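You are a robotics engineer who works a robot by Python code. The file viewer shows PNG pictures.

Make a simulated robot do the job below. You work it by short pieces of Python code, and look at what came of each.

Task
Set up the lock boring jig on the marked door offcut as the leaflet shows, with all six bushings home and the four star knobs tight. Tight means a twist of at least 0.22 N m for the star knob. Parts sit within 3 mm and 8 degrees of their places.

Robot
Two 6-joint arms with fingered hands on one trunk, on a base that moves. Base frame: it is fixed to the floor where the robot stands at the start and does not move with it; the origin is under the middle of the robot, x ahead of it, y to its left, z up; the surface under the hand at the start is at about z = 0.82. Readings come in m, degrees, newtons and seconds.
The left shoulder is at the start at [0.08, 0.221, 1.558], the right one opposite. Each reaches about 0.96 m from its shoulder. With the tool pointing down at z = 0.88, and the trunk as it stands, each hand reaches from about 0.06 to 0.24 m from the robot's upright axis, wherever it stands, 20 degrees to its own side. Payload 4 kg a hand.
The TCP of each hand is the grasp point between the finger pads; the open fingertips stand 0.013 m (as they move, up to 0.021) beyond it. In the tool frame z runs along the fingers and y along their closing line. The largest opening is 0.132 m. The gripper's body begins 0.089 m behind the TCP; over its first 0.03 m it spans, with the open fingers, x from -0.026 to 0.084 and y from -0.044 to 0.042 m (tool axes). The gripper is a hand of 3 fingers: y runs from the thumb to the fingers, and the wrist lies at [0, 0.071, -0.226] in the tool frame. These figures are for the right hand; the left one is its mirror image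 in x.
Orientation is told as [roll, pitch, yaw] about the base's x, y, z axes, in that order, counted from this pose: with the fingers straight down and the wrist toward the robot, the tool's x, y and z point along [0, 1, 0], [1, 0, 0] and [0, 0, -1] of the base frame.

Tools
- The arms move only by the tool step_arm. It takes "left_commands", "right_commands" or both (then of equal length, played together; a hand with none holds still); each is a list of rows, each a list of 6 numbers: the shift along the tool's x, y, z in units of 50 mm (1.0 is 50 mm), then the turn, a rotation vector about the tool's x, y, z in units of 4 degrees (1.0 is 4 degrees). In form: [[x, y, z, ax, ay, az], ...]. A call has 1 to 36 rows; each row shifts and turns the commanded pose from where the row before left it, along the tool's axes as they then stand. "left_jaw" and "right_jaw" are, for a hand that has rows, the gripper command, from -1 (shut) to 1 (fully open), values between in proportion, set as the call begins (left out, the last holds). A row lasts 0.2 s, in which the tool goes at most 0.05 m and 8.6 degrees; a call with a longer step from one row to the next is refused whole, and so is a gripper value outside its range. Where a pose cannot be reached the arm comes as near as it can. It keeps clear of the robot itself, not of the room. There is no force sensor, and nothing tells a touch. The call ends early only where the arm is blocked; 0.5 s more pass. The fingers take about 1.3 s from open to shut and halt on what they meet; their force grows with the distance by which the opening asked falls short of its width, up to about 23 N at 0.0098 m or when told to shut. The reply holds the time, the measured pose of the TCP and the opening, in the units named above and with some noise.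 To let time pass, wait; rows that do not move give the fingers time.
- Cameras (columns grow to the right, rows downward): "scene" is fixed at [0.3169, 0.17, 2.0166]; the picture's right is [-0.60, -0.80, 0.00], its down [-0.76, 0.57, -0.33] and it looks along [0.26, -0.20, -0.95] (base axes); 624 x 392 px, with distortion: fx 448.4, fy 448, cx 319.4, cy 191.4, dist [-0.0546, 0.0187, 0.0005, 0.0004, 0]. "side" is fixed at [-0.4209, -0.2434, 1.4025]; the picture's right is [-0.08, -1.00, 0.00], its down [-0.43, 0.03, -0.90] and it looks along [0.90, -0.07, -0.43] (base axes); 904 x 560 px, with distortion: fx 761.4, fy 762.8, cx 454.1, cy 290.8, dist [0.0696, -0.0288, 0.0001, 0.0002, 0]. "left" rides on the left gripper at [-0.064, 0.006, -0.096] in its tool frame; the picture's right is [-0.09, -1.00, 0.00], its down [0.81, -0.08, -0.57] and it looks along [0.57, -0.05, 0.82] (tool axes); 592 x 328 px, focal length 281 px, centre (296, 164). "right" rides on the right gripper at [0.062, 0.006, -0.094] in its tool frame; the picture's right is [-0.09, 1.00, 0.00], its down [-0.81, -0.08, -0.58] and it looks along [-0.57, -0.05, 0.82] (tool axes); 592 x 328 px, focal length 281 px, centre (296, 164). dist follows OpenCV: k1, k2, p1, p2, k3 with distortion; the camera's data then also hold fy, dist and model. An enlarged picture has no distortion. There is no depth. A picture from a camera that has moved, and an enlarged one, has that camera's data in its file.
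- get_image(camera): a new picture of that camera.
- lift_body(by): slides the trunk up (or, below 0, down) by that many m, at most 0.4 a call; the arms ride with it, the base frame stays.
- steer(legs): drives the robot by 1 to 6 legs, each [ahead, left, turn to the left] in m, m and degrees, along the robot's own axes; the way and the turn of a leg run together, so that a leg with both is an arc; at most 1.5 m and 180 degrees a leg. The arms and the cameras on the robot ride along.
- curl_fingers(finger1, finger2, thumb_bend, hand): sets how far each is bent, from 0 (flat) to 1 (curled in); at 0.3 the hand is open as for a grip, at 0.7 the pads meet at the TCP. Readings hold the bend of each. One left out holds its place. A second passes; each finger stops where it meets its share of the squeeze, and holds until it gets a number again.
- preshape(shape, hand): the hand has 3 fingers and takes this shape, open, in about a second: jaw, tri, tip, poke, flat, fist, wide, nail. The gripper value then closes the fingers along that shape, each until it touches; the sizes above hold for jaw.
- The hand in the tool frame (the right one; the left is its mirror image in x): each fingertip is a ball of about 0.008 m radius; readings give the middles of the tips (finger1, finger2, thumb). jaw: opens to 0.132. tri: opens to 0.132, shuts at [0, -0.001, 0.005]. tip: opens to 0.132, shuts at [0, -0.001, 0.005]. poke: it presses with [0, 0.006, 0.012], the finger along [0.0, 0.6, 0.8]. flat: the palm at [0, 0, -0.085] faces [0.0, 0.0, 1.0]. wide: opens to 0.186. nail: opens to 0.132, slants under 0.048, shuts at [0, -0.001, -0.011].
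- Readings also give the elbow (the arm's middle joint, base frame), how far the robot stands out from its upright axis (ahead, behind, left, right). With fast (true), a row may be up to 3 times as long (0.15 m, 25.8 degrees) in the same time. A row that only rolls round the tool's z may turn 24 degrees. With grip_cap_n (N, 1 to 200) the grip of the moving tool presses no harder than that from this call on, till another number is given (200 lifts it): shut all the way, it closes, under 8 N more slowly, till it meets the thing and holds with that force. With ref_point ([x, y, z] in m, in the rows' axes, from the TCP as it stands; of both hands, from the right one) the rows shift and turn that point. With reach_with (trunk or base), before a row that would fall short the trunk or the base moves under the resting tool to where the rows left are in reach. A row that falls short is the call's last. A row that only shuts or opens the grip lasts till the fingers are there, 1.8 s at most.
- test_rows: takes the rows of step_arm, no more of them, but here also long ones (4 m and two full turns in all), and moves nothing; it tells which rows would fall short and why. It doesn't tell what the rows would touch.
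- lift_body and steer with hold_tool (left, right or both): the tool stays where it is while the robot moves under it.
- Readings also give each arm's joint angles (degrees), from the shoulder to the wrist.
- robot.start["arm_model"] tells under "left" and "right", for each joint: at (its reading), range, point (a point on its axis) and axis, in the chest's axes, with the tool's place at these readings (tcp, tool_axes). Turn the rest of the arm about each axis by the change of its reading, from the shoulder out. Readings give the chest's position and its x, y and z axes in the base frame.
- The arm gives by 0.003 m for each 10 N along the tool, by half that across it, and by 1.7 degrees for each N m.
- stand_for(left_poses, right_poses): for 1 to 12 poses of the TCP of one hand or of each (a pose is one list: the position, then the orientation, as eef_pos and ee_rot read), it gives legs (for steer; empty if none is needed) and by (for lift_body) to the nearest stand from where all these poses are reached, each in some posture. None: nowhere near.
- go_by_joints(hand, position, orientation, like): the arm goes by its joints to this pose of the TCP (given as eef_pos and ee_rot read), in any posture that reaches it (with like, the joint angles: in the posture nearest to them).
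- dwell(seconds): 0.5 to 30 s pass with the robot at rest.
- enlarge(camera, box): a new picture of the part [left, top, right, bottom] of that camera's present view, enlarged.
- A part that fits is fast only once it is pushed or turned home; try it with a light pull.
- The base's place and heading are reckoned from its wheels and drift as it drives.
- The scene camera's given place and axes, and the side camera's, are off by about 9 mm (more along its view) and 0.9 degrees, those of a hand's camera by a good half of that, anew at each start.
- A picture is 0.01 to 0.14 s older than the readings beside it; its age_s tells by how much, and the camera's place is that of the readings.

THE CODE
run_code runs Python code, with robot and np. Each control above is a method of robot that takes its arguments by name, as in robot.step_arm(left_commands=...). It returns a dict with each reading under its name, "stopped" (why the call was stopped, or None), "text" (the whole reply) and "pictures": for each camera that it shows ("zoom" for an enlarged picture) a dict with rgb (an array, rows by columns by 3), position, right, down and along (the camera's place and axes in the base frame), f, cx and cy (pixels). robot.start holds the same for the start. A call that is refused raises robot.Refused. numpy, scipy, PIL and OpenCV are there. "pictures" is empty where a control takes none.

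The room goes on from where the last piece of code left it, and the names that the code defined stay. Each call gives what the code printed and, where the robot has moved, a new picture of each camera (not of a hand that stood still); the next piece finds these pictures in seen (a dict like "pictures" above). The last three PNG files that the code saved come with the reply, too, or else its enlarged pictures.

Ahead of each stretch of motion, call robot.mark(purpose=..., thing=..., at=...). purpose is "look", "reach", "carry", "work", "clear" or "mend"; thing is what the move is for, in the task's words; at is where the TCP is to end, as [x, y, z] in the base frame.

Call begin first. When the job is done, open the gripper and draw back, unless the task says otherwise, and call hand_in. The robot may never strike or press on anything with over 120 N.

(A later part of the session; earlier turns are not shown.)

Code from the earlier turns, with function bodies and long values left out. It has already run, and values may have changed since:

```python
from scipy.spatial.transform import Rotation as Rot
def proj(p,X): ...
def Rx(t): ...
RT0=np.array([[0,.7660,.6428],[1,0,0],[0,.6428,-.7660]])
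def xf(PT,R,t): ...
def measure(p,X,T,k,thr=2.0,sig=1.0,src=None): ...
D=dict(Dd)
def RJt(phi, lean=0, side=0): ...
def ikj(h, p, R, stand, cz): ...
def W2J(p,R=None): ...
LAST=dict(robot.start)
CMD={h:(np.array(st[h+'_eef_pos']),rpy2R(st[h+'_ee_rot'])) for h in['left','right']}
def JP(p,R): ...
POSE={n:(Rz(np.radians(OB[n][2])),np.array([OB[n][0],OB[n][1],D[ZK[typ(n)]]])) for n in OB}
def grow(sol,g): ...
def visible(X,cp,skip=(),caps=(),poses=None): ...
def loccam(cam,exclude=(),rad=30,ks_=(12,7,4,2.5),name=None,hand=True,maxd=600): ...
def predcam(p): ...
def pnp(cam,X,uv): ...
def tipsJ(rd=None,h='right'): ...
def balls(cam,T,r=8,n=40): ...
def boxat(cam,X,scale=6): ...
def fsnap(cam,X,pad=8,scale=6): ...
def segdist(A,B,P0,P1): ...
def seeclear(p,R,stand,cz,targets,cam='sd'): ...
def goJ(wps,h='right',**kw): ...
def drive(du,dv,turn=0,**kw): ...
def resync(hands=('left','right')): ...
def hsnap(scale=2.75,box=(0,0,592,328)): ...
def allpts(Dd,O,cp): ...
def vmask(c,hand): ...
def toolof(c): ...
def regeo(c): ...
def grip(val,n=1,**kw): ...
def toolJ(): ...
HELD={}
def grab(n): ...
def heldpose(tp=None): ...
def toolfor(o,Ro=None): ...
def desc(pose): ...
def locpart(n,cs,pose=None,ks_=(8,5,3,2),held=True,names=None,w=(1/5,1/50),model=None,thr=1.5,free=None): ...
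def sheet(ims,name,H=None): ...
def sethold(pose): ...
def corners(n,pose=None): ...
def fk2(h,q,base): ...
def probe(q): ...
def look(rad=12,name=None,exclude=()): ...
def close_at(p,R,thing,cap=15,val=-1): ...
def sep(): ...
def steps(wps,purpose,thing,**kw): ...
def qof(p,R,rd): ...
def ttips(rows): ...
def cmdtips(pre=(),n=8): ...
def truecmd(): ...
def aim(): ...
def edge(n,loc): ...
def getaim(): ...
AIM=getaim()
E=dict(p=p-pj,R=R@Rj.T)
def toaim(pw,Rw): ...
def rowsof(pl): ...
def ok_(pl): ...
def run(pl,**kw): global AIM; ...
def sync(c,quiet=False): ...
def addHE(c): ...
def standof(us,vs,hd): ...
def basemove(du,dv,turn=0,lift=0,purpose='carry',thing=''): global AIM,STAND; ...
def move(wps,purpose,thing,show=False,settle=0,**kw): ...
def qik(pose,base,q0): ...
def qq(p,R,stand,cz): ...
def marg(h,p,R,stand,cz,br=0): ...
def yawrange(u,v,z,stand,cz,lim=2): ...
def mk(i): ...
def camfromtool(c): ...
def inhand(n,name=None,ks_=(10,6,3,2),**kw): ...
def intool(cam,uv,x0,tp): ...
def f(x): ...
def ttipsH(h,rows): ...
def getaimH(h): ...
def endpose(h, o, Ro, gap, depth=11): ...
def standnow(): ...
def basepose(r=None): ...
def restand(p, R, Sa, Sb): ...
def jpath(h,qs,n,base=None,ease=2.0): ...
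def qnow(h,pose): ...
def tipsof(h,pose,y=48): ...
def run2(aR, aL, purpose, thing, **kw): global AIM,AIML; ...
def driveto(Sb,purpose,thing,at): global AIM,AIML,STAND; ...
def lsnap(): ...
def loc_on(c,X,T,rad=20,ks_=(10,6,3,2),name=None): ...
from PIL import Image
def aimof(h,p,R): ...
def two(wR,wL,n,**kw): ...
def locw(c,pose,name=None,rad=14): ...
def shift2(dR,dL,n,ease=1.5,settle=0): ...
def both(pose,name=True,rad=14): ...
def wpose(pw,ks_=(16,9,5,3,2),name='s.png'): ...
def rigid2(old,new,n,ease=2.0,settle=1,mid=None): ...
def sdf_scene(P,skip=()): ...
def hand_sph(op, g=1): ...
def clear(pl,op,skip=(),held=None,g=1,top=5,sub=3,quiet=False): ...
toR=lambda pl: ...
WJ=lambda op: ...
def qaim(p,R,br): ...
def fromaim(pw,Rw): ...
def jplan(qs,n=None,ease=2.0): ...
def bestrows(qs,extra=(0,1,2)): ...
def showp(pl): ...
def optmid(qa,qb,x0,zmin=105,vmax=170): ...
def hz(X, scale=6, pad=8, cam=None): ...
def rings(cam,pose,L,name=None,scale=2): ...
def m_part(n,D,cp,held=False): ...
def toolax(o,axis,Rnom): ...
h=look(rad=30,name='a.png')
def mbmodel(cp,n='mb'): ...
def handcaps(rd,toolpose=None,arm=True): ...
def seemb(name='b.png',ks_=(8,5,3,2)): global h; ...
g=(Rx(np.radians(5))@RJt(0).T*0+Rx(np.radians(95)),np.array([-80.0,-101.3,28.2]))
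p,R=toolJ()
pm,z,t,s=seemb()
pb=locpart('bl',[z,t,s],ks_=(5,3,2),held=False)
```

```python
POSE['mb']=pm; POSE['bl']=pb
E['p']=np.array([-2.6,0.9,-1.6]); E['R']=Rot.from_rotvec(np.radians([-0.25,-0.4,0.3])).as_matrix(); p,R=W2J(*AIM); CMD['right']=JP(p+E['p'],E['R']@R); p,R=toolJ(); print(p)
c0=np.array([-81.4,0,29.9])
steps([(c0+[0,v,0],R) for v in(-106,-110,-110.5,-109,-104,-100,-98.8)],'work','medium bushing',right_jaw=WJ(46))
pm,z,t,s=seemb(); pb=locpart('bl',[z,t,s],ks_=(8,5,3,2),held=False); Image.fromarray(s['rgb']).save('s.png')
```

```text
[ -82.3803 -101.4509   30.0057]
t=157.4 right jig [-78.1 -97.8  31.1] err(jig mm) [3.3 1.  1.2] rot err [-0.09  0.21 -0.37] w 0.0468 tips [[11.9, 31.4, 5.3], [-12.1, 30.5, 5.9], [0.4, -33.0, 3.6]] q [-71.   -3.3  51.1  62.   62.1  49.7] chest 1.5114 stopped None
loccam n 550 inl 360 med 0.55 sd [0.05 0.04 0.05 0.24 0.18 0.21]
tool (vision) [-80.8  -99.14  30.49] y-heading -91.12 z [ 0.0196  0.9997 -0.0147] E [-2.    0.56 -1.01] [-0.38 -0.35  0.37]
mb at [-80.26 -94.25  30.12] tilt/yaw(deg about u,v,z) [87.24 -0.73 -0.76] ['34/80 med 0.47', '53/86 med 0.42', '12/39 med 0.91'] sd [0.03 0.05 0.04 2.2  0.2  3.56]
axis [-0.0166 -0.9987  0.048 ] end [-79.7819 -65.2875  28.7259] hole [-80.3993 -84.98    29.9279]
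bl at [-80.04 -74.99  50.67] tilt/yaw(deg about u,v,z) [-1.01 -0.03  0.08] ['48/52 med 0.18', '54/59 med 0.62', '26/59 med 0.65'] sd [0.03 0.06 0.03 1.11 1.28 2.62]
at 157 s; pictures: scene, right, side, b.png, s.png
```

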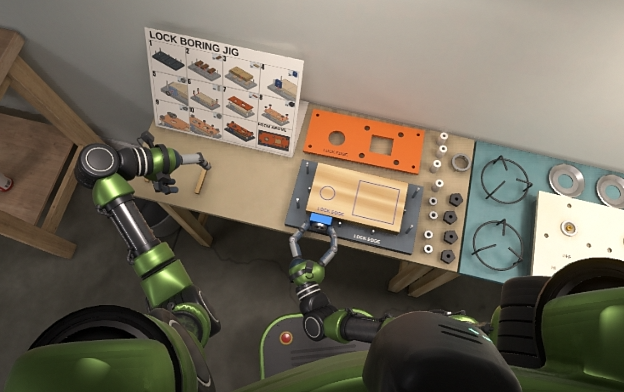

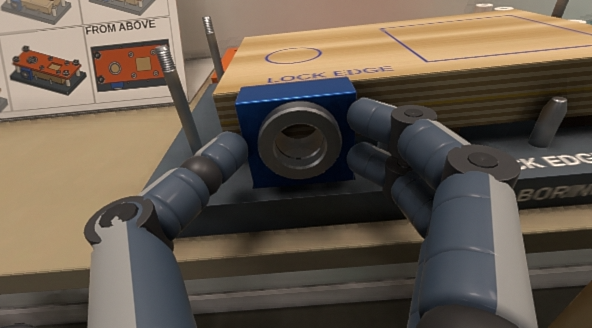

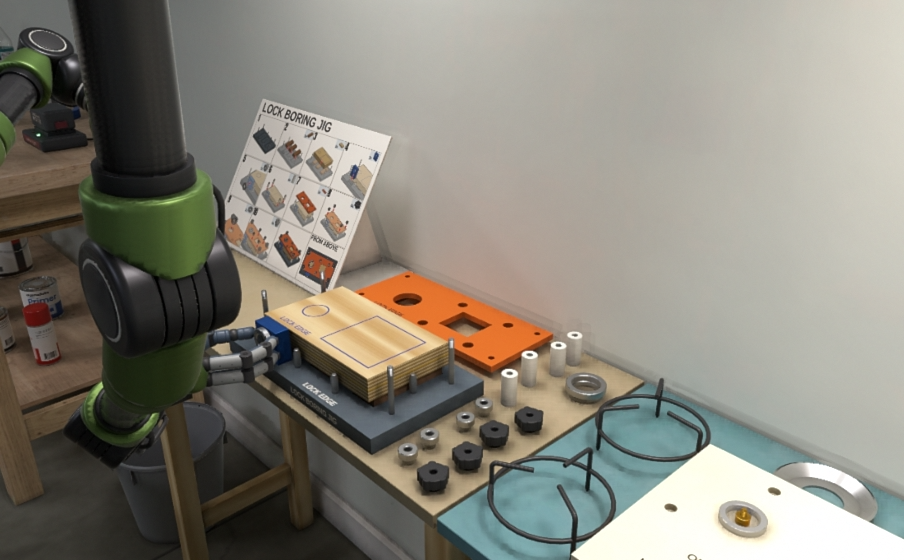

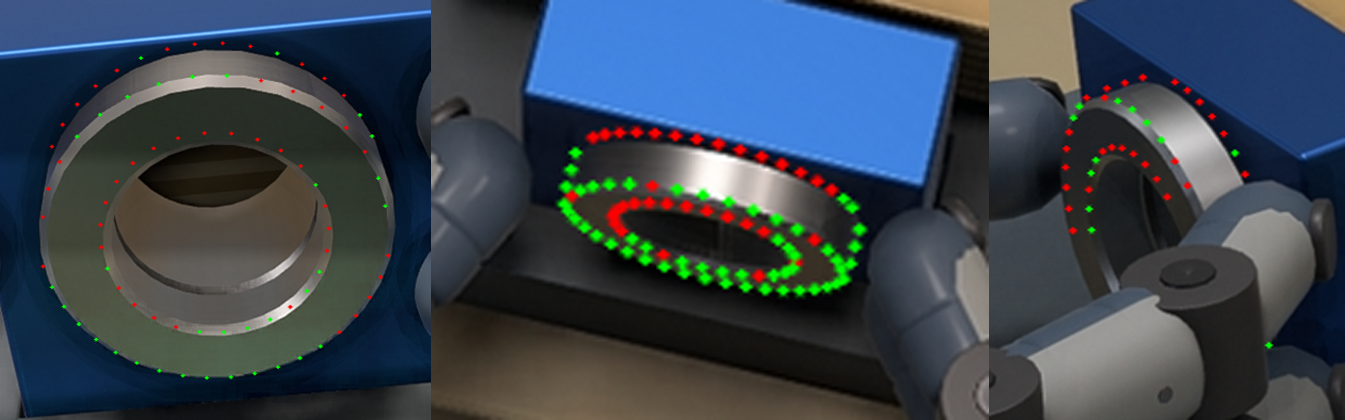

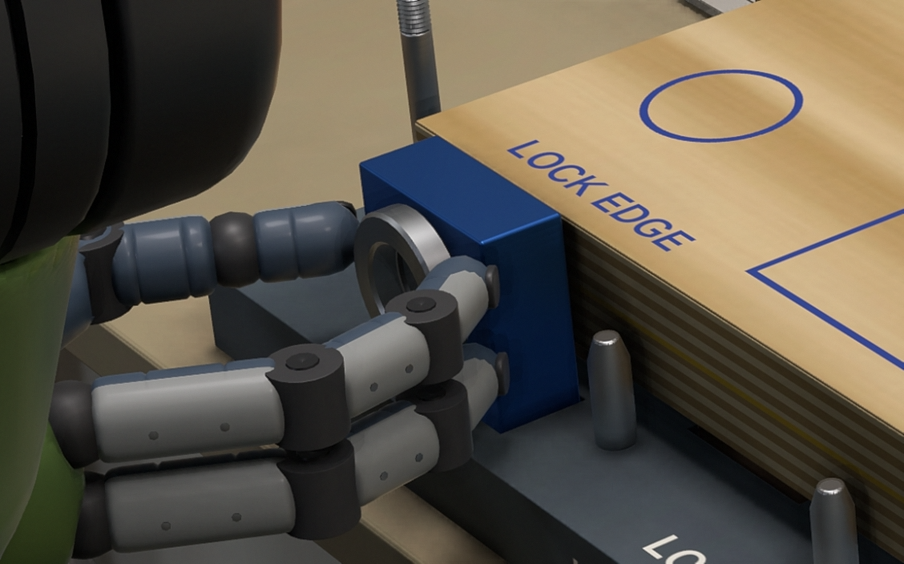

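```python
import io,contextlib
def score(n,cs,pose,model):
    tot=0;cnt=0
    for c in cs:
        X,T=xf(model(pose[0].T@(c['position']-pose[1])),*pose); caps=[(a,b,r*0.9) for a,b,r in handcaps(c['rd'],toolJ(),arm=c['cam']!='right')]; v=visible(X,c['position'],(n,),caps)
        if not v.any(): continue
        m,nr,ok=measure(c,X[v],T[v],2,1.5); e=np.abs(((proj(c,X[v])-m)*nr).sum(1)); tot+=(ok&(e<1)).sum(); cnt+=v.sum()
    return tot/max(cnt,1)
def multi(n,cs,poses,model,name=None,**kw):
    res_=[]
    for g in poses:
        with contextlib.redirect_stdout(io.StringIO()): q=locpart(n,cs,g,model=model,**kw)
        res_.append((score(n,cs,q,model),q))
    res_.sort(key=lambda a:-a[0]); print([round(a[0],2) for a in res_]); kw['ks_']=(2,); return locpart(n,cs,res_[0][1],model=model,names=name,**kw)
WMB=(0.2,0.2,0.2,0.02,5,0.02)
pm=multi('mb',[z,t,s],[(Rx(np.radians(a)),np.array([-80.3,v,29.3-(a-90)*0.25])) for a in(89,92) for v in(-94,-95.2)],mbmodel,'b.png',ks_=(6,3,2),w=WMB)
blm=lambda cp:m_part('bl',D,cp,False); POSE['mb']=pm
pb=multi('bl',[z,t,s],[(Rx(np.radians(a)),np.array([-80.1,v,50.4])) for a in(0,) for v in(-75,-75.6,-76.2)],blm,'c.png',ks_=(4,2)); POSE['bl']=pb
print('bushing in block',(pm[1]-pb[1])@pb[0],pm[0][:,2]@pb[0])
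```

```text
[np.float64(0.78), np.float64(0.78), np.float64(0.77), np.float64(0.77)]
mb at [-79.96 -94.41  29.35] tilt/yaw(deg about u,v,z) [90.42  0.15  0.15] ['67/80 med 0.63', '63/86 med 0.32', '30/38 med 0.21'] sd [0.03 0.04 0.03 2.05 0.2  2.56]
[np.float64(0.78), np.float64(0.77), np.float64(0.68)]
bl at [-80.03 -75.3   50.6 ] tilt/yaw(deg about u,v,z) [ 0.   -0.09 -0.15] ['47/51 med 0.07', '39/58 med 0.65', '38/57 med 0.43'] sd [0.03 0.04 0.02 0.98 1.09 2.2 ]
bushing in block [  0.0975 -19.1139 -21.2508] [ 0.0061 -1.     -0.0072]
at 157 s; pictures: b.png, c.png
```

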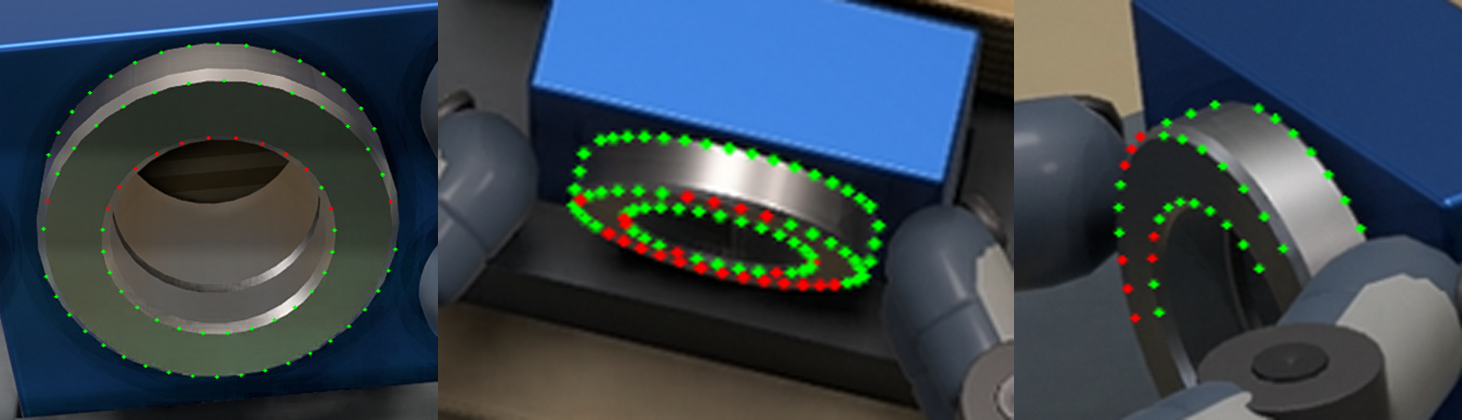

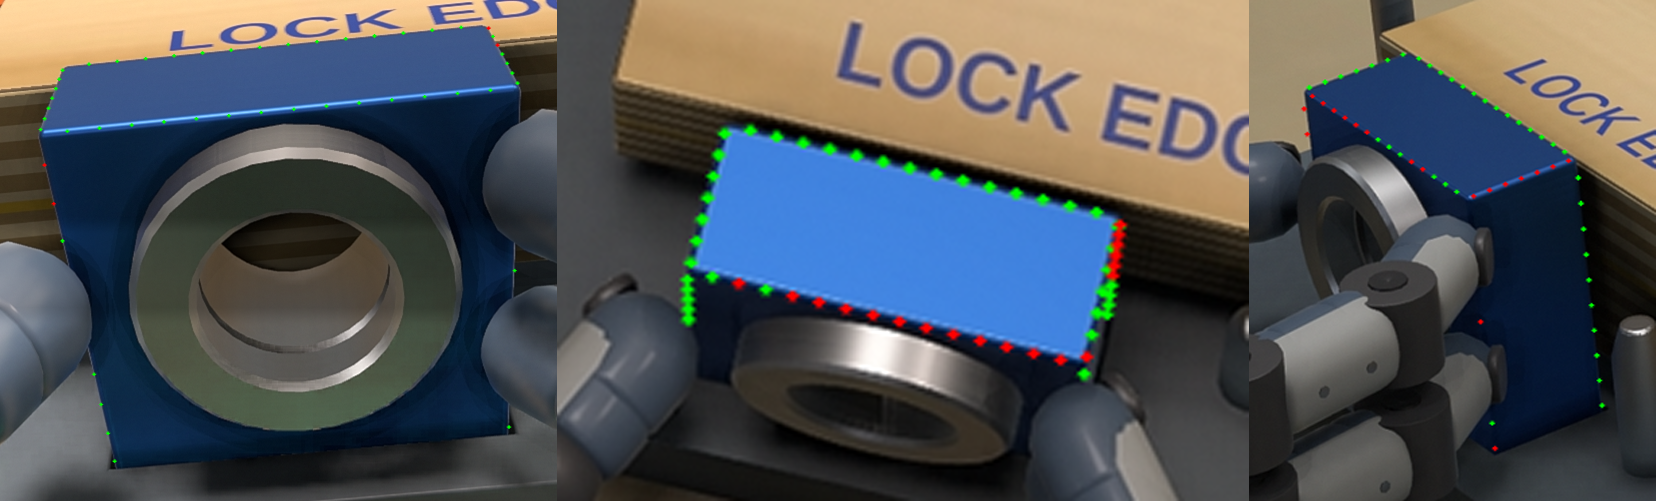

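```python
p,R=toolJ(); steps([(p+[-0.4,-1.2,-0.6],R)],'work','medium bushing')
grip(WJ(26),1,grip_cap_n=9); print('sep',sep())
pm,z,t,s=seemb(name=None,ks_=(5,3,2)); POSE['mb']=pm; pb=locpart('bl',[z,t,s],ks_=(5,3,2),held=False); POSE['bl']=pb; print('bushing in block',(pm[1]-pb[1])@pb[0],pm[0][:,2]@pb[0])
Image.fromarray(s['rgb']).save('s.png')
```

```text
t=157.9 right jig [-79.7 -99.8  31.3] err(jig mm) [1.5 0.6 1.4] rot err [ 0.04  0.06 -0.35] w 0.0468 tips [[11.9, 31.4, 5.3], [-12.1, 30.5, 5.9], [0.4, -33.0, 3.6]] q [-71.2  -3.2  50.8  62.1  62.3  49.7] chest 1.5114 stopped None
t=158.9 right jig [ -80.2 -100.    31.4] err(jig mm) [1.  0.4 1.5] rot err [ 0.04  0.06 -0.35] w 0.0338 tips [[11.9, 22.8, 4.6], [-11.9, 25.3, 5.3], [-0.2, -23.4, 2.8]] q [-71.3  -3.2  50.8  62.2  62.3  49.6] chest 1.5114 stopped None
sep 47.45
loccam n 527 inl 402 med 0.54 sd [0.05 0.04 0.05 0.23 0.17 0.21]
tool (vision) [ -81.57 -100.41   29.98] y-heading -91.06 z [ 0.0185  0.9997 -0.0144] E [-2.37  0.49 -0.92] [-0.37 -0.39  0.43]
mb at [-80.16 -94.01  29.23] tilt/yaw(deg about u,v,z) [90.38  0.64  0.64] ['50/66 med 0.67', '42/62 med 0.39', '27/30 med 0.30'] sd [0.04 0.05 0.04 3.04 0.2  3.52]
axis [ 0.0142 -0.9999 -0.0067] end [-80.575  -65.0122  29.4241] hole [-80.3993 -84.98    29.9279]
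bl at [-79.69 -75.09  50.53] tilt/yaw(deg about u,v,z) [0.03 0.04 0.72] ['44/48 med 0.15', '29/61 med 0.93', '52/64 med 0.74'] sd [0.03 0.04 0.02 1.16 1.08 1.99]
bushing in block [ -0.6913 -18.9239 -21.2959] [ 0.0017 -1.     -0.0063]
at 159 s; pictures: scene, right, side, s.png
```

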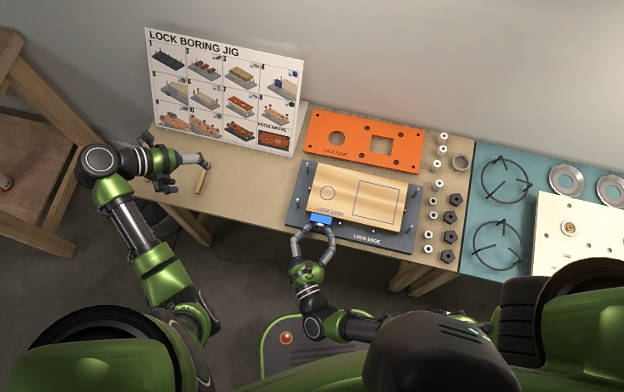

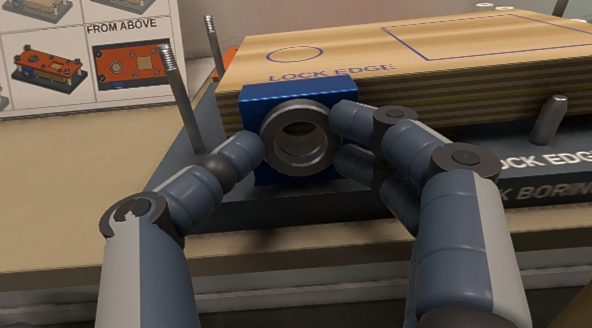

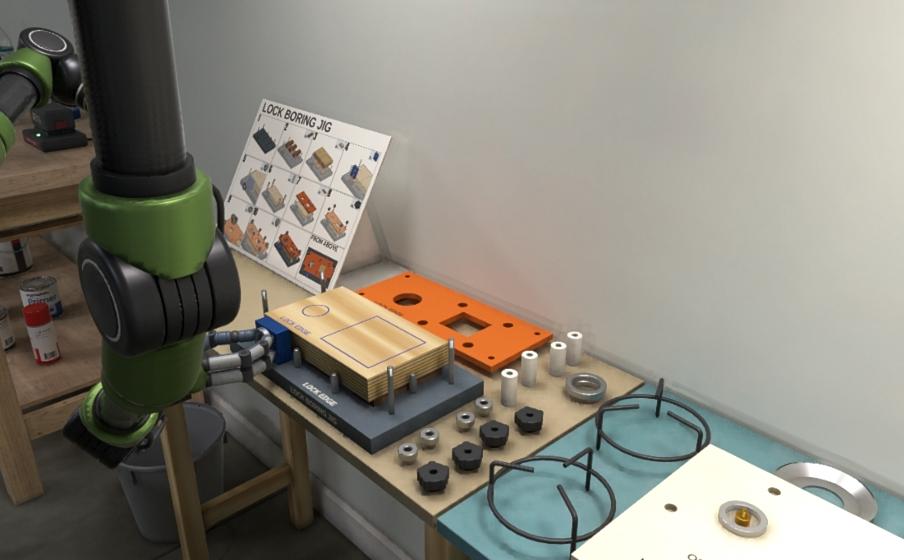

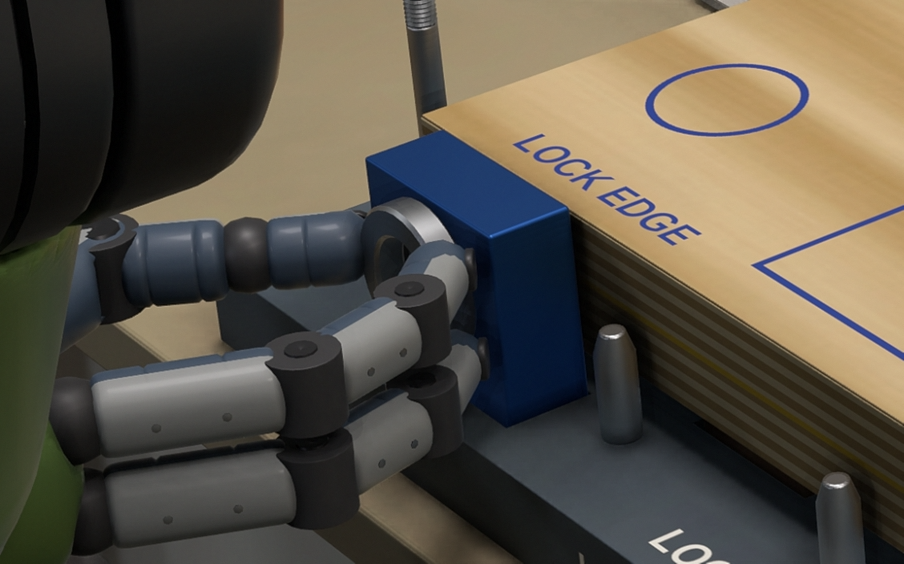

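```python
p,R=toolJ(); pHome=p.copy(); steps([(p+[0,-2,0],R),(p+[0,-4.2,0],R)],'work','medium bushing')
def seeboth(gm,gb):
    global h,z,t,s
    h=look(rad=8,exclude=('mb','bl')); z=hz(np.vstack([corners('mb'),corners('bl')]),scale=4,pad=10,cam=h); t=fsnap('scene',corners('mb'),pad=25,scale=6); s=fsnap('side',corners('mb'),pad=25,scale=6)
    pm=multi('mb',[z,t,s],gm,mbmodel,'b.png',ks_=(6,3,2),w=WMB); POSE['mb']=pm
    pb=multi('bl',[z,t,s],gb,blm,'c.png',ks_=(6,3,2)); POSE['bl']=pb; print('bushing in block',(pm[1]-pb[1])@pb[0],pm[0][:,2]@pb[0]); Image.fromarray(s['rgb']).save('s.png'); return pm,pb
gm=[(Rx(np.radians(a)),np.array([-80.2,v,29.3-(a-90)*0.3])) for a in(90,94) for v in(-94.5,-96.5,-98.2)]
gb=[(Rx(np.radians(a)),np.array([-79.9,v,50.5])) for a,v in((0,-75.2),(0,-76.2),(2,-78),(4,-80))]
pm,pb=seeboth(gm,gb)
```

```text
t=159.9 right jig [ -78.8 -104.9   29.3] err(jig mm) [ 2.8 -0.3 -0.7] rot err [ 0.03  0.11 -0.4 ] w 0.0272 tips [[12.3, 20.1, 4.3], [-11.5, 20.6, 3.7], [-0.8, -17.8, 1.5]] q [-72.3  -3.   50.5  63.   63.1  49.5] chest 1.5114 stopped None
loccam n 415 inl 326 med 0.41 sd [0.08 0.04 0.06 0.24 0.15 0.29]
tool (vision) [ -81.36 -104.7    29.  ] y-heading -91.13 z [ 0.0198  0.9997 -0.0125] E [-2.16  0.4  -1.9 ] [-0.26 -0.41  0.36]
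[np.float64(0.82), np.float64(0.4), np.float64(0.31), np.float64(0.27), np.float64(0.23), np.float64(0.23)]
mb at [-80.93 -93.61  29.44] tilt/yaw(deg about u,v,z) [88.7  -1.25 -1.25] ['45/57 med 0.55', '46/57 med 0.20', '39/44 med 0.18'] sd [0.03 0.04 0.03 2.46 0.2  2.33]
[np.float64(0.79), np.float64(0.79), np.float64(0.34), np.float64(0.2)]
bl at [-80.06 -74.1   50.51] tilt/yaw(deg about u,v,z) [-0.73 -0.01 -0.52] ['41/48 med 0.14', '49/72 med 0.72', '54/64 med 0.41'] sd [0.03 0.04 0.02 1.25 1.05 1.77]
bushing in block [ -0.6962 -19.2388 -21.3128] [-0.0189 -0.9998  0.0098]
at 160 s; pictures: scene, right, side, b.png, c.png, s.png
```

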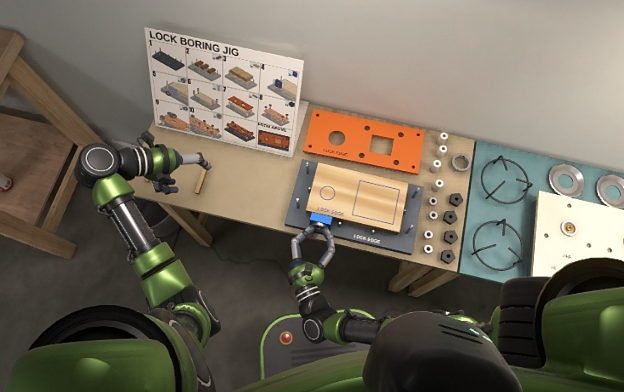

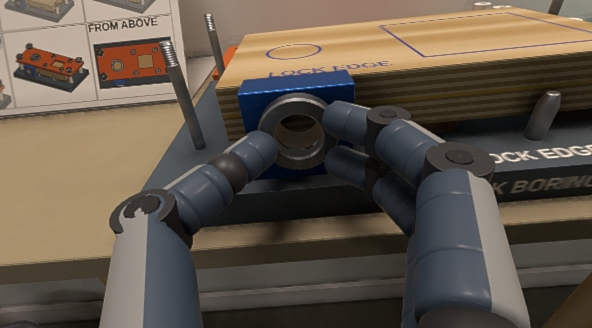

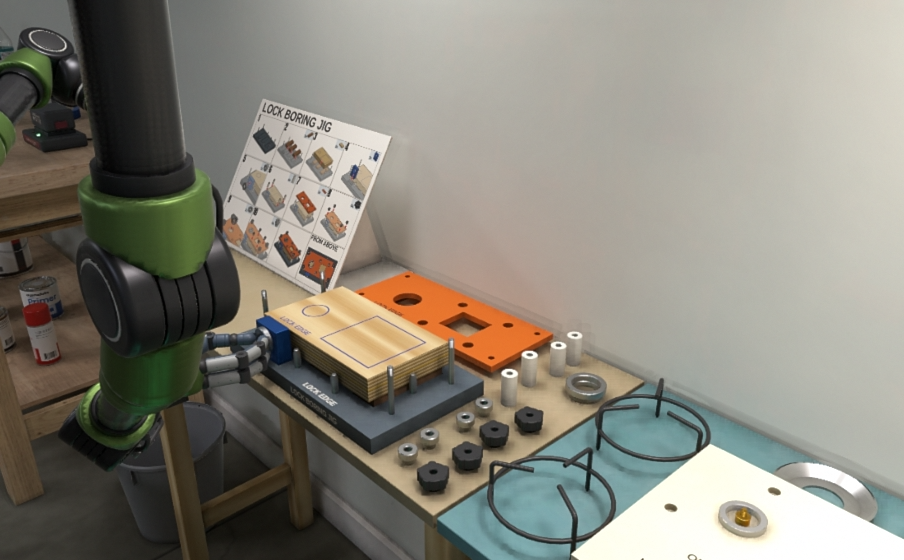

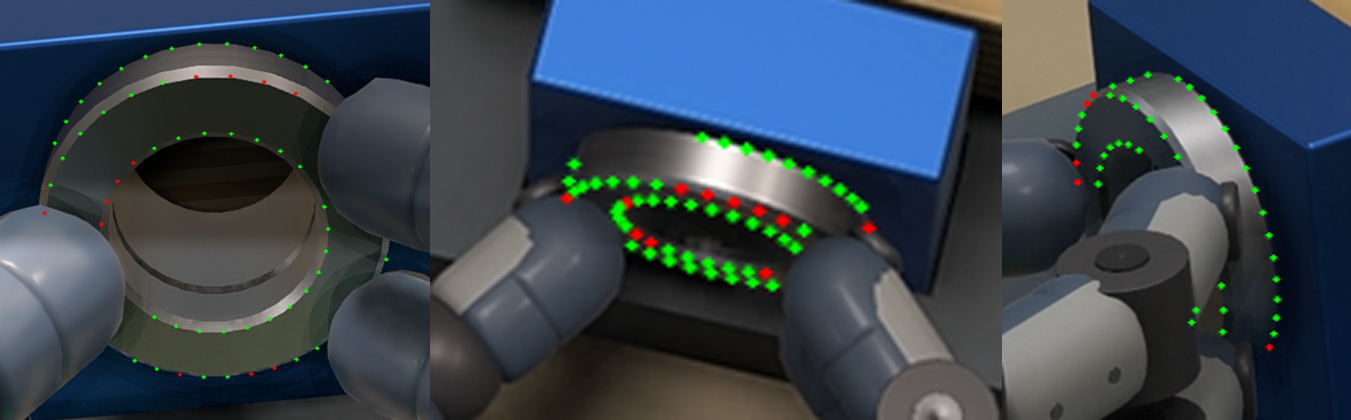

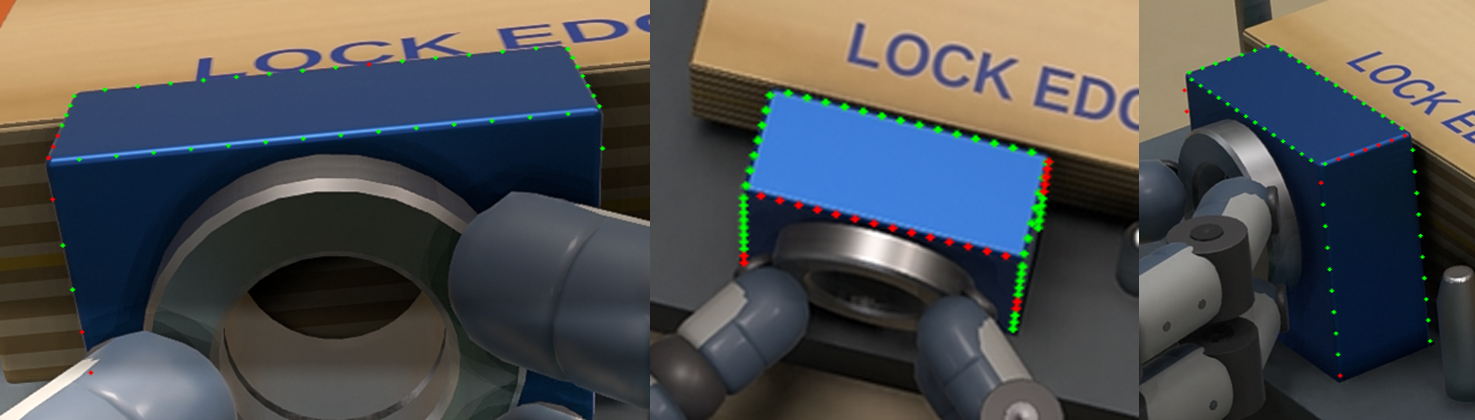

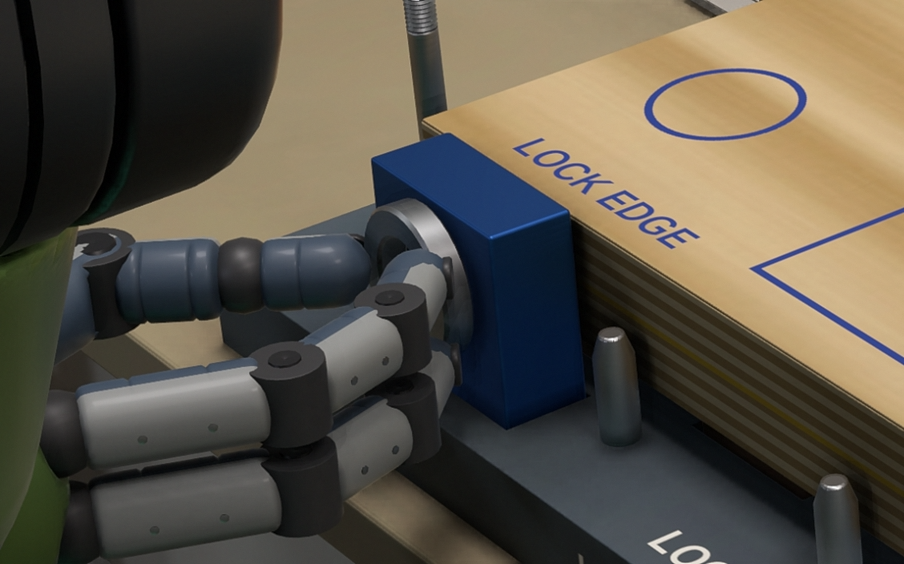

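```python
POSE['mb']=(Rx(np.radians(90)),np.array([-80.5,-94.3,29.3])); POSE['bl']=(np.eye(3),np.array([-80.05,-75.2,50.5]))
ST={'FR':(150,-44.6),'BR':(150,59.4),'FL':(-150,-44.6),'BL':(-150,59.4)}
def cl1(p,R,op,skip=()):
    S=hand_sph(op); d={k:(v-S[:,3]).min() for k,v in sdf_scene(p+S[:,:3]@R.T,skip).items()}; k=min(d,key=d.get); return round(float(d[k]),1),k
Sn=standnow(); cz=1.512
for k,(u,v) in ST.items():
    out=[]
    for ph in range(-210,31,15):
        R=RJt(ph); m=min(marg('right',(u,v,zz),R,Sn,cz) for zz in(44,125))
        if m>0: out.append((ph,round(m),cl1(np.array([u,v,44.])-R[:,1]*1.8,R,26,('stud0','stud1','stud2','stud3'))[0]))
    print(k,out)
for n in('S1','S2','S3','S4'):
    o=POSE[n][1]; out=[]
    for ph in range(-210,31,15):
        R=RJt(ph); m=min(marg('right',(o[0],o[1],zz),R,Sn,cz) for zz in(20,100)); sk=['S1','S2','S3','S4'][:int(n[1])]
        if m>0: out.append((ph,round(m),cl1(o+[0,0,-3]-R[:,1]*1.8,R,30,sk)))
    print(n,out)
```

```text
FR [(-210, 21, -6.4), (-195, 18, -0.8), (-180, 14, 5.1), (-150, 5, 1.9), (-135, 1, -3.7), (-120, 3, -7.9), (-105, 5, -8.6), (-90, 8, -9.5), (-75, 5, -8.7)]
BR [(-210, 17, -5.9), (-195, 16, -1.5), (-180, 7, 4.5), (-150, 15, 4.3), (-135, 16, -2.8), (-120, 18, -7.4), (-105, 21, -8.0), (-90, 14, -8.9), (-75, 5, -8.1)]
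FL [(-210, 14, 2.7), (-195, 23, 9.6), (-180, 32, 6.3), (-165, 33, -0.1), (-150, 20, -5.3), (-135, 2, -7.2), (-120, 0, -7.5), (-105, 18, -7.2), (-90, 34, -7.0), (-75, 32, -7.2), (-60, 24, -7.5), (-45, 15, -7.2), (-30, 7, -5.4)]
BL [(-210, 20, 4.9), (-195, 23, 11.0), (-180, 25, 4.7), (-165, 27, -1.3), (-150, 10, -5.8), (-120, 11, -8.2), (-105, 27, -7.5), (-90, 25, -7.2), (-75, 23, -7.5), (-60, 20, -8.2), (-45, 15, -7.2), (-30, 8, -6.0), (-15, 1, -0.3)]
S1 [(-210, 23, (13.3, 'b4')), (-195, 15, (14.4, 'b4')), (-165, 8, (6.7, 'S2')), (-150, 22, (9.1, 'S2')), (-135, 24, (14.6, 'b4')), (-120, 26, (17.5, 'b4')), (-105, 22, (18.4, 'base')), (-90, 13, (14.1, 'base')), (-75, 5, (12.2, 'base'))]
S2 [(-210, 29, (3.7, 'S3')), (-195, 16, (0.4, 'S3')), (-165, 6, (7.2, 'S3')), (-150, 25, (14.8, 'S3')), (-135, 29, (22.8, 'S3')), (-120, 27, (20.1, 'o')), (-105, 25, (18.0, 'o')), (-90, 17, (17.3, 'o')), (-75, 9, (13.8, 'S3')), (-60, 1, (7.1, 'S3'))]
S3 [(-210, 24, (3.8, 'S4')), (-195, 15, (-3.5, 'S4')), (-165, 8, (-6.8, 'S4')), (-150, 24, (-0.8, 'S4')), (-135, 23, (6.9, 'S4')), (-120, 20, (2.0, 'wall')), (-105, 17, (-6.0, 'wall')), (-90, 14, (-9.5, 'wall')), (-75, 9, (-8.2, 'wall')), (-60, 2, (-10.1, 'wall'))]
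S4 [(-210, 18, (-22.5, 'wall')), (-195, 16, (-27.8, 'wall')), (-165, 9, (-27.8, 'wall')), (-150, 18, (-22.5, 'wall')), (-135, 16, (-26.8, 'wall')), (-120, 13, (-38.8, 'wall')), (-105, 8, (-46.8, 'wall'))]
at 160 s; pictures: none, as the robot has not moved
```

```python
for k,pt in [('FR',(150,-44.6,60)),('BR',(150,59.4,60)),('FL',(-150,-44.6,60)),('BL',(-150,59.4,60)),('S1',(211,108,25)),('S3',(207,214,25))]:
    print(k)
    for ph in (0,-20,-90,-150,-180,-200,-225,-250,-280,-320):
        S=ikj('right',pt,RJt(ph),Sn,cz)
        print('  ',ph,[s_[0].round(0).astype(int).tolist() for s_ in S])
```

```text
FR
   0 [[6, -3, 98, 12, -134, 18], [6, -3, 98, -168, 134, -162]]
   -20 [[10, -4, 99, 24, -129, 39], [10, -4, 99, -156, 129, -141]]
   -90 [[17, -15, 109, 40, -92, 95], [17, -15, 109, -140, 92, -85]]
   -150 [[7, -23, 116, 14, -55, 157], [7, -23, 116, -166, 55, -23]]
   -180 [[-2, -23, 116, -16, -55, -155], [-2, -23, 116, 164, 55, 25]]
   -200 [[-7, -21, 114, -30, -66, -129], [-7, -21, 114, 150, 66, 51]]
   -225 [[-10, -17, 111, -39, -83, -105], [-10, -17, 111, 141, 83, 75]]
   -250 [[-11, -12, 108, -40, -100, -86], [-11, -12, 108, 140, 100, 94]]
   -280 [[-8, -7, 103, -35, -117, -64], [-8, -7, 103, 145, 117, 116]]
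   -320 [[-2, -3, 98, -17, -132, -27], [-2, -3, 98, 163, 132, 153]]
BR
   0 [[9, 13, 79, 9, -131, 13], [9, 13, 79, -171, 131, -167]]
   -20 [[12, 12, 80, 22, -127, 35], [12, 12, 80, -158, 127, -145]]
   -90 [[17, 1, 94, 40, -93, 94], [17, 1, 94, -140, 93, -86]]
   -150 [[11, -8, 103, 16, -59, 154], [11, -8, 103, -164, 59, -26]]
   -180 [[5, -8, 104, -11, -57, -163], [5, -8, 104, 169, 57, 17]]
   -200 [[1, -6, 102, -26, -65, -137], [1, -6, 102, 154, 65, 43]]
   -225 [[-2, -3, 98, -37, -79, -112], [-2, -3, 98, 143, 79, 68]]
   -250 [[-3, 2, 93, -40, -95, -92], [-3, 2, 93, 140, 95, 88]]
   -280 [[-2, 7, 87, -37, -112, -68], [-2, 7, 87, 143, 112, 112]]
   -320 [[3, 12, 80, -19, -128, -31], [3, 12, 80, 161, 128, 149]]
FL
   0 [[-28, 23, 65, 31, -114, 53], [-28, 23, 65, -149, 114, -127]]
   -20 [[-27, 19, 70, 37, -105, 70], [-27, 19, 70, -143, 105, -110]]
   -90 [[-29, 6, 88, 29, -65, 132], [-29, 6, 88, -151, 65, -48]]
   -150 [[-38, 5, 90, -20, -59, -148], [-38, 5, 90, 160, 59, 32]]
   -180 [[-42, 9, 85, -36, -74, -115], [-42, 9, 85, 144, 74, 65]]
   -200 [[-43, 12, 80, -40, -86, -98], [-43, 12, 80, 140, 86, 82]]
   -225 [[-42, 18, 73, -39, -101, -78], [-42, 18, 73, 141, 101, 102]]
   -250 [[-41, 22, 66, -32, -113, -56], [-41, 22, 66, 148, 113, 124]]
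   -280 [[-38, 27, 59, -18, -122, -28], [-38, 27, 59, 162, 122, 152]]
   -320 [[-33, 28, 57, 9, -124, 14], [-33, 28, 57, -171, 124, -166]]
BL
   0 [[-21, 42, 33, 25, -106, 40], [-21, 42, 33, -155, 106, -140]]
   -20 [[-19, 36, 44, 34, -101, 58], [-19, 36, 44, -146, 101, -122]]
   -90 [[-20, 19, 71, 33, -66, 121], [-20, 19, 71, -147, 66, -59]]
   -150 [[-28, 15, 76, -13, -53, -159], [-28, 15, 76, 167, 53, 21]]
   -180 [[-31, 18, 71, -33, -66, -123], [-31, 18, 71, 147, 66, 57]]
   -200 [[-33, 22, 66, -39, -77, -103], [-33, 22, 66, 141, 77, 77]]
   -225 [[-33, 28, 56, -40, -90, -81], [-33, 28, 56, 140, 90, 99]]
   -250 [[-32, 35, 44, -34, -101, -59], [-32, 35, 44, 146, 101, 121]]
   -280 [[-29, 45, 27, -21, -107, -31], [-29, 45, 27, 159, 107, 149]]
   -320 []
S1
   0 [[17, 22, 60, 2, -122, 3], [17, 22, 60, -178, 122, -177]]
   -20 [[19, 21, 62, 14, -120, 23], [19, 21, 62, -166, 120, -157]]
   -90 [[25, 10, 78, 40, -92, 83], [25, 10, 78, -140, 92, -97]]
   -150 [[21, 0, 90, 24, -56, 140], [21, 0, 90, -156, 56, -40]]
   -180 [[16, -2, 91, -3, -50, -176], [16, -2, 91, 177, 50, 4]]
   -200 [[12, -1, 90, -21, -54, -146], [12, -1, 90, 159, 54, 34]]
   -225 [[9, 2, 87, -35, -68, -117], [9, 2, 87, 145, 68, 63]]
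   -250 [[7, 7, 81, -40, -83, -95], [7, 7, 81, 140, 83, 85]]
   -280 [[8, 13, 74, -38, -101, -71], [8, 13, 74, 142, 101, 109]]
   -320 [[11, 19, 64, -23, -117, -37], [11, 19, 64, 157, 117, 143]]
S3
   0 []
   -20 []
   -90 [[24, 30, 48, 40, -84, 78], [24, 30, 48, -140, 84, -102]]
   -150 [[20, 17, 68, 25, -52, 139], [20, 17, 68, -155, 52, -41]]
   -180 [[16, 15, 70, -3, -45, -176], [16, 15, 70, 177, 45, 4]]
   -200 [[13, 16, 68, -21, -50, -145], [13, 16, 68, 159, 50, 35]]
   -225 [[10, 20, 63, -36, -62, -115], [10, 20, 63, 144, 62, 65]]
   -250 [[9, 26, 54, -41, -76, -91], [9, 26, 54, 139, 76, 89]]
   -280 [[9, 35, 39, -37, -90, -65], [9, 35, 39, 143, 90, 115]]
   -320 []
at 160 s; pictures: none, as the robot has not moved
```

```python
print(RT0)
def hand_sph(op,g=1):
    y=op/2+8; S=[]
    def seg(a,b,ra,rb,n=5):
        for t in np.linspace(0,1,n): S.append([*(np.array(a,float)*(1-t)+np.array(b,float)*t),ra*(1-t)+rb*t])
    d=48-y
    for x in(12,-12): pts=[(x,y,5),(x,55.6-0.8*d,-17.5+0.12*d),(x,54.7-0.36*d,-52+0.12*d),(x,26,-95)]; seg(pts[0],pts[1],8,10); seg(pts[1],pts[2],10,12.5); seg(pts[2],pts[3],12.5,14)
    pts=[(0,-y-1,4.5),(0,-54+0.8*d,-15+0.12*d),(0,-62+0.36*d,-47+0.12*d),(0,-30,-95)]; seg(pts[0],pts[1],8,9.5); seg(pts[1],pts[2],9.5,13); seg(pts[2],pts[3],13,14)
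    seg((0,-15,-112),(0,15,-112),28,28,3); seg((0,5,-135),(0,70,-226),40,52); seg((-22,70,-226),(22,70,-226),52,52,2); seg((g*70,6,-104),(g*30,6,-130),17,10,4)
    return np.array(S)
def margb(p,R,br,stand=None,cz=None):
    S=ikj('right',p,R,stand or standnow(),cz or LAST['chest position'][2])
    if not S: return -99
    q,m,_,_=S[br]; return min(m,(q[2]-18)/2,max(12-q[0],q[1]+22.5))
def tiltR(ph,tx,ty): return RJt(ph)@Rot.from_rotvec(np.radians([tx,ty,0])).as_matrix()
GC=np.array([0,1.8,5.])   # middle of a gripped spacer, tool frame
def evalp(c,R,op,skip):
    p=np.array(c,float)-R@GC; return min(margb(p+[0,0,dz],R,1) for dz in(0,80)),cl1(p,R,op,skip)
allst=('stud0','stud1','stud2','stud3')
for k,(u,v) in ST.items(): print(k,[(ph,*[round(a) if not isinstance(a,tuple) else a[0] for a in evalp((u,v,41.5),RJt(ph),24,allst)]) for ph in range(-220,-175,4)])
for n in('S1','S2','S3'):
    o=POSE[n][1]; print(n,[(ph,*[round(a) if not isinstance(a,tuple) else a for a in evalp(o+[0,0,-6],RJt(ph),30,['S1','S2','S3','S4'][:int(n[1])])]) for ph in range(-240,-190,8)])
o=POSE['S4'][1]; res_=[]
for tx in range(-24,25,4):
  for ty in range(-24,25,4):
    if np.hypot(tx,ty)>25: continue
    dep=6+12*abs(np.sin(np.radians(ty)))+17*abs(np.sin(np.radians(tx)))*0.8
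    a=max(((min(m/1.5,c[0]),ph,round(m),c) for ph in range(-290,-190,10) for m,c in[evalp(o+[0,0,-dep],tiltR(ph,tx,ty),30,['S1','S2','S3','S4'])]))
    if a[0]<3: continue
    for k in('FL','BL','BR'):
        u,v=ST[k]; b=max(((min(m/1.5,c[0]),ph,round(m),c) for ph in range(-230,-160,6) for m,c in[evalp((u,v,47.5-dep),tiltR(ph,tx,ty),24,allst)]))
        res_.append((round(min(a[0],b[0]),1),tx,ty,round(dep,1),k,a[1:],b[1:]))
res_.sort(key=lambda a:-a[0])
for a in res_[:10]: print(a)
```

```text
[[ 0.      0.766   0.6428]
 [ 1.      0.      0.    ]
 [ 0.      0.6428 -0.766 ]]
FR [(-220, 21, -6.7), (-216, 19, -6.0), (-212, 18, -5.3), (-208, 16, -4.5), (-204, 14, -3.6), (-200, 12, -2.3), (-196, 10, -1.1), (-192, 7, 0.3), (-188, 5, 1.9), (-184, 2, 3.5), (-180, -2, 4.9), (-176, -5, 6.3)]
BR [(-220, 18, -6.0), (-216, 17, -5.4), (-212, 15, -4.8), (-208, 13, -4.1), (-204, 11, -3.3), (-200, 8, -2.3), (-196, 6, -1.1), (-192, 3, 0.3), (-188, 0, 1.7), (-184, -3, 3.2), (-180, -6, 4.9), (-176, -9, 6.4)]
FL [(-220, 9, -0.4), (-216, 11, 1.1), (-212, 13, 2.6), (-208, 15, 4.2), (-204, 18, 5.9), (-200, 20, 7.7), (-196, 22, 9.6), (-192, 22, 10.4), (-188, 21, 8.9), (-184, 20, 7.5), (-180, 18, 6.1), (-176, 17, 4.5)]
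BL [(-220, 18, 0.4), (-216, 19, 2.3), (-212, 20, 4.2), (-208, 21, 6.1), (-204, 22, 8.0), (-200, 22, 9.8), (-196, 21, 11.1), (-192, 19, 9.6), (-188, 18, 8.2), (-184, 16, 6.6), (-180, 15, 5.1), (-176, 13, 3.5)]
S1 [(-240, 22, (15.8, 'base')), (-232, 19, (14.7, 'base')), (-224, 16, (14.3, 'base')), (-216, 12, (14.7, 'base')), (-208, 8, (15.2, 'b4')), (-200, 2, (15.7, 'b4')), (-192, -4, (13.0, 'S2'))]
S2 [(-240, 22, (18.5, 'S3')), (-232, 20, (14.3, 'S3')), (-224, 17, (10.0, 'S3')), (-216, 13, (6.2, 'S3')), (-208, 8, (3.1, 'S3')), (-200, 3, (1.1, 'S3')), (-192, -3, (0.4, 'S3'))]
S3 [(-240, 20, (18.9, 'S4')), (-232, 19, (15.2, 'S4')), (-224, 16, (11.3, 'S4')), (-216, 12, (7.1, 'S4')), (-208, 8, (2.9, 'S4')), (-200, 2, (-1.1, 'S4')), (-192, -4, (-4.4, 'S4'))]
(np.float64(11.5), 0, -24, np.float64(10.9), 'BR', (-250, 21, (20.1, 'wall')), (-164, 17, (11.9, 'w')))
(np.float64(10.6), 16, -8, np.float64(11.4), 'BL', (-240, 16, (10.8, 'wall')), (-194, 26, (10.6, 'w')))
(np.float64(10.4), 4, -24, np.float64(11.8), 'BR', (-250, 22, (20.4, 'wall')), (-164, 16, (11.7, 'w')))
(np.float64(10.2), -4, -24, np.float64(11.8), 'BR', (-260, 21, (21.8, 'wall')), (-164, 15, (11.6, 'w')))
(10.1, 16, -8, np.float64(11.4), 'FL', (-240, 16, (10.8, 'wall')), (-194, 31, (10.1, 'w')))
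(9.9, 4, -8, np.float64(8.6), 'BL', (-250, 15, (12.8, 'wall')), (-194, 21, (9.9, 'w')))
(9.8, 0, -8, np.float64(7.7), 'BL', (-250, 16, (11.4, 'wall')), (-194, 17, (9.8, 'w')))
(np.float64(9.8), 4, -20, np.float64(11.1), 'BR', (-250, 21, (20.3, 'wall')), (-164, 15, (11.4, 'w')))
(np.float64(9.8), 20, -8, np.float64(12.3), 'FL', (-240, 15, (13.2, 'wall')), (-194, 30, (10.5, 'w')))
(np.float64(9.5), 8, -8, np.float64(9.6), 'BL', (-250, 14, (14.3, 'wall')), (-194, 26, (10.2, 'w')))
at 160 s; pictures: none, as the robot has not moved
```

```python
for k in('FR','BR'):
  for ty in(-8,-12):
    u,v=ST[k]; print(k,ty,[(ph,*[round(a) if not isinstance(a,tuple) else a[0] for a in evalp((u,v,40),tiltR(ph,0,ty),24,allst)]) for ph in range(-196,-168,4)])
for n in('S1','S2','S3','S4'):
    o=POSE[n][1]; print(n,[(ph,*[round(a) if not isinstance(a,tuple) else a for a in evalp(o+[0,0,-8],tiltR(ph,0,-10),30,['S1','S2','S3','S4'][:int(n[1])])]) for ph in range(-250,-185,10)])
E['p']=np.array([-2.8,1.0,-1.2]); E['R']=Rot.from_rotvec(np.radians([0,-0.2,0.35])).as_matrix(); p,R=W2J(*AIM); CMD['right']=JP(p+E['p'],E['R']@R); p,R=toolJ()
Rg=tiltR(-200,0,-10); pg=POSE['S1'][1]+[0,0,-8]-Rg@GC
qs=[qaim(p+[0,-22,4],R,1),qaim(p+[25,-35,60],RJt(-92,70),1),qaim(pg+[-25,-50,95],Rg,1),qaim(pg+[0,0,38],Rg,1),qaim(pg,Rg,1)]; print(np.round(qs))
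pl,Q=jplan(qs); print(len(pl)); showp(pl); clear(pl[1:],30,top=7)
```

```text
FR -8 [(-196, 1, -0.4), (-192, -2, 1.1), (-188, -6, 2.5), (-184, -10, 3.7), (-180, -13, 5.0), (-176, -15, 6.4), (-172, -11, 7.9)]
FR -12 [(-196, -3, 0.1), (-192, -7, 1.5), (-188, -12, 2.6), (-184, -16, 3.8), (-180, -12, 5.2), (-176, -8, 6.6), (-172, -4, 8.0)]
BR -8 [(-196, -3, 0.2), (-192, -6, 1.5), (-188, -9, 2.8), (-184, -13, 4.2), (-180, -16, 5.5), (-176, -12, 6.8), (-172, -9, 8.2)]
BR -12 [(-196, -7, 0.7), (-192, -11, 1.9), (-188, -15, 3.3), (-184, -14, 4.4), (-180, -10, 5.7), (-176, -7, 7.0), (-172, -3, 8.3)]
S1 [(-250, 22, (14.3, 'stud1')), (-240, 18, (14.1, 'b4')), (-230, 13, (12.4, 'b4')), (-220, 7, (11.5, 'b4')), (-210, 0, (11.4, 'b4')), (-200, -9, (12.0, 'b4')), (-190, -14, (13.3, 'S2'))]
S2 [(-250, 22, (19.8, 'o')), (-240, 19, (19.5, 'o')), (-230, 14, (14.5, 'S3')), (-220, 8, (9.2, 'S3')), (-210, 1, (4.3, 'S3')), (-200, -8, (0.6, 'S3')), (-190, -15, (-1.1, 'S3'))]
S3 [(-250, 22, (18.2, 'lb')), (-240, 18, (18.9, 'S4')), (-230, 14, (14.5, 'S4')), (-220, 7, (10.0, 'S4')), (-210, 0, (5.2, 'S4')), (-200, -9, (-0.1, 'S4')), (-190, -14, (-5.0, 'S4'))]
S4 [(-250, 17, (12.9, 'wall')), (-240, 18, (3.7, 'wall')), (-230, 14, (-5.0, 'wall')), (-220, 8, (-12.8, 'wall')), (-210, 0, (-19.5, 'wall')), (-200, -8, (-24.9, 'wall')), (-190, -15, (-28.8, 'wall'))]
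[[-77.  -3.  52.  67.  66.  47.]
 [-77. -21.  93.  94.  53.  26.]
 [ 14. -11. 115. 170.  64.  30.]
 [ 18.  -4.  98. 173.  54.  27.]
 [ 18.  -3.  91. 172.  48.  28.]]
24
[[-80, -114, 33], [-70, -126, 44], [-61, -131, 65], [-51, -127, 81], [-37, -112, 82], [-23, -96, 79], [-8, -82, 74], [6, -69, 71], [20, -58, 67], [34, -47, 65], [48, -38, 63], [61, -28, 61], [74, -20, 61], [86, -11, 62], [98, -2, 65], [111, 7, 68], [124, 17, 74], [137, 27, 81], [152, 37, 90], [169, 50, 100], [192, 76, 94], [206, 100, 62], [212, 108, 31], [213, 110, 21]]
clear [('w', (-7.4, 10.0, [-12, 23, 5])), ('stud1', (3.5, 16.3, [0, -24, 4])), ('S1', (5.3, 22.0, [-12, 23, 5])), ('b4', (12.0, 22.0, [12, 23, 5])), ('pins', (12.5, 9.0, [-12, 23, 5])), ('base', (17.3, 22.0, [-12, 23, 5])), ('mb', (17.8, 0.0, [0, -24, 4]))]
at 160 s; pictures: none, as the robot has not moved
```

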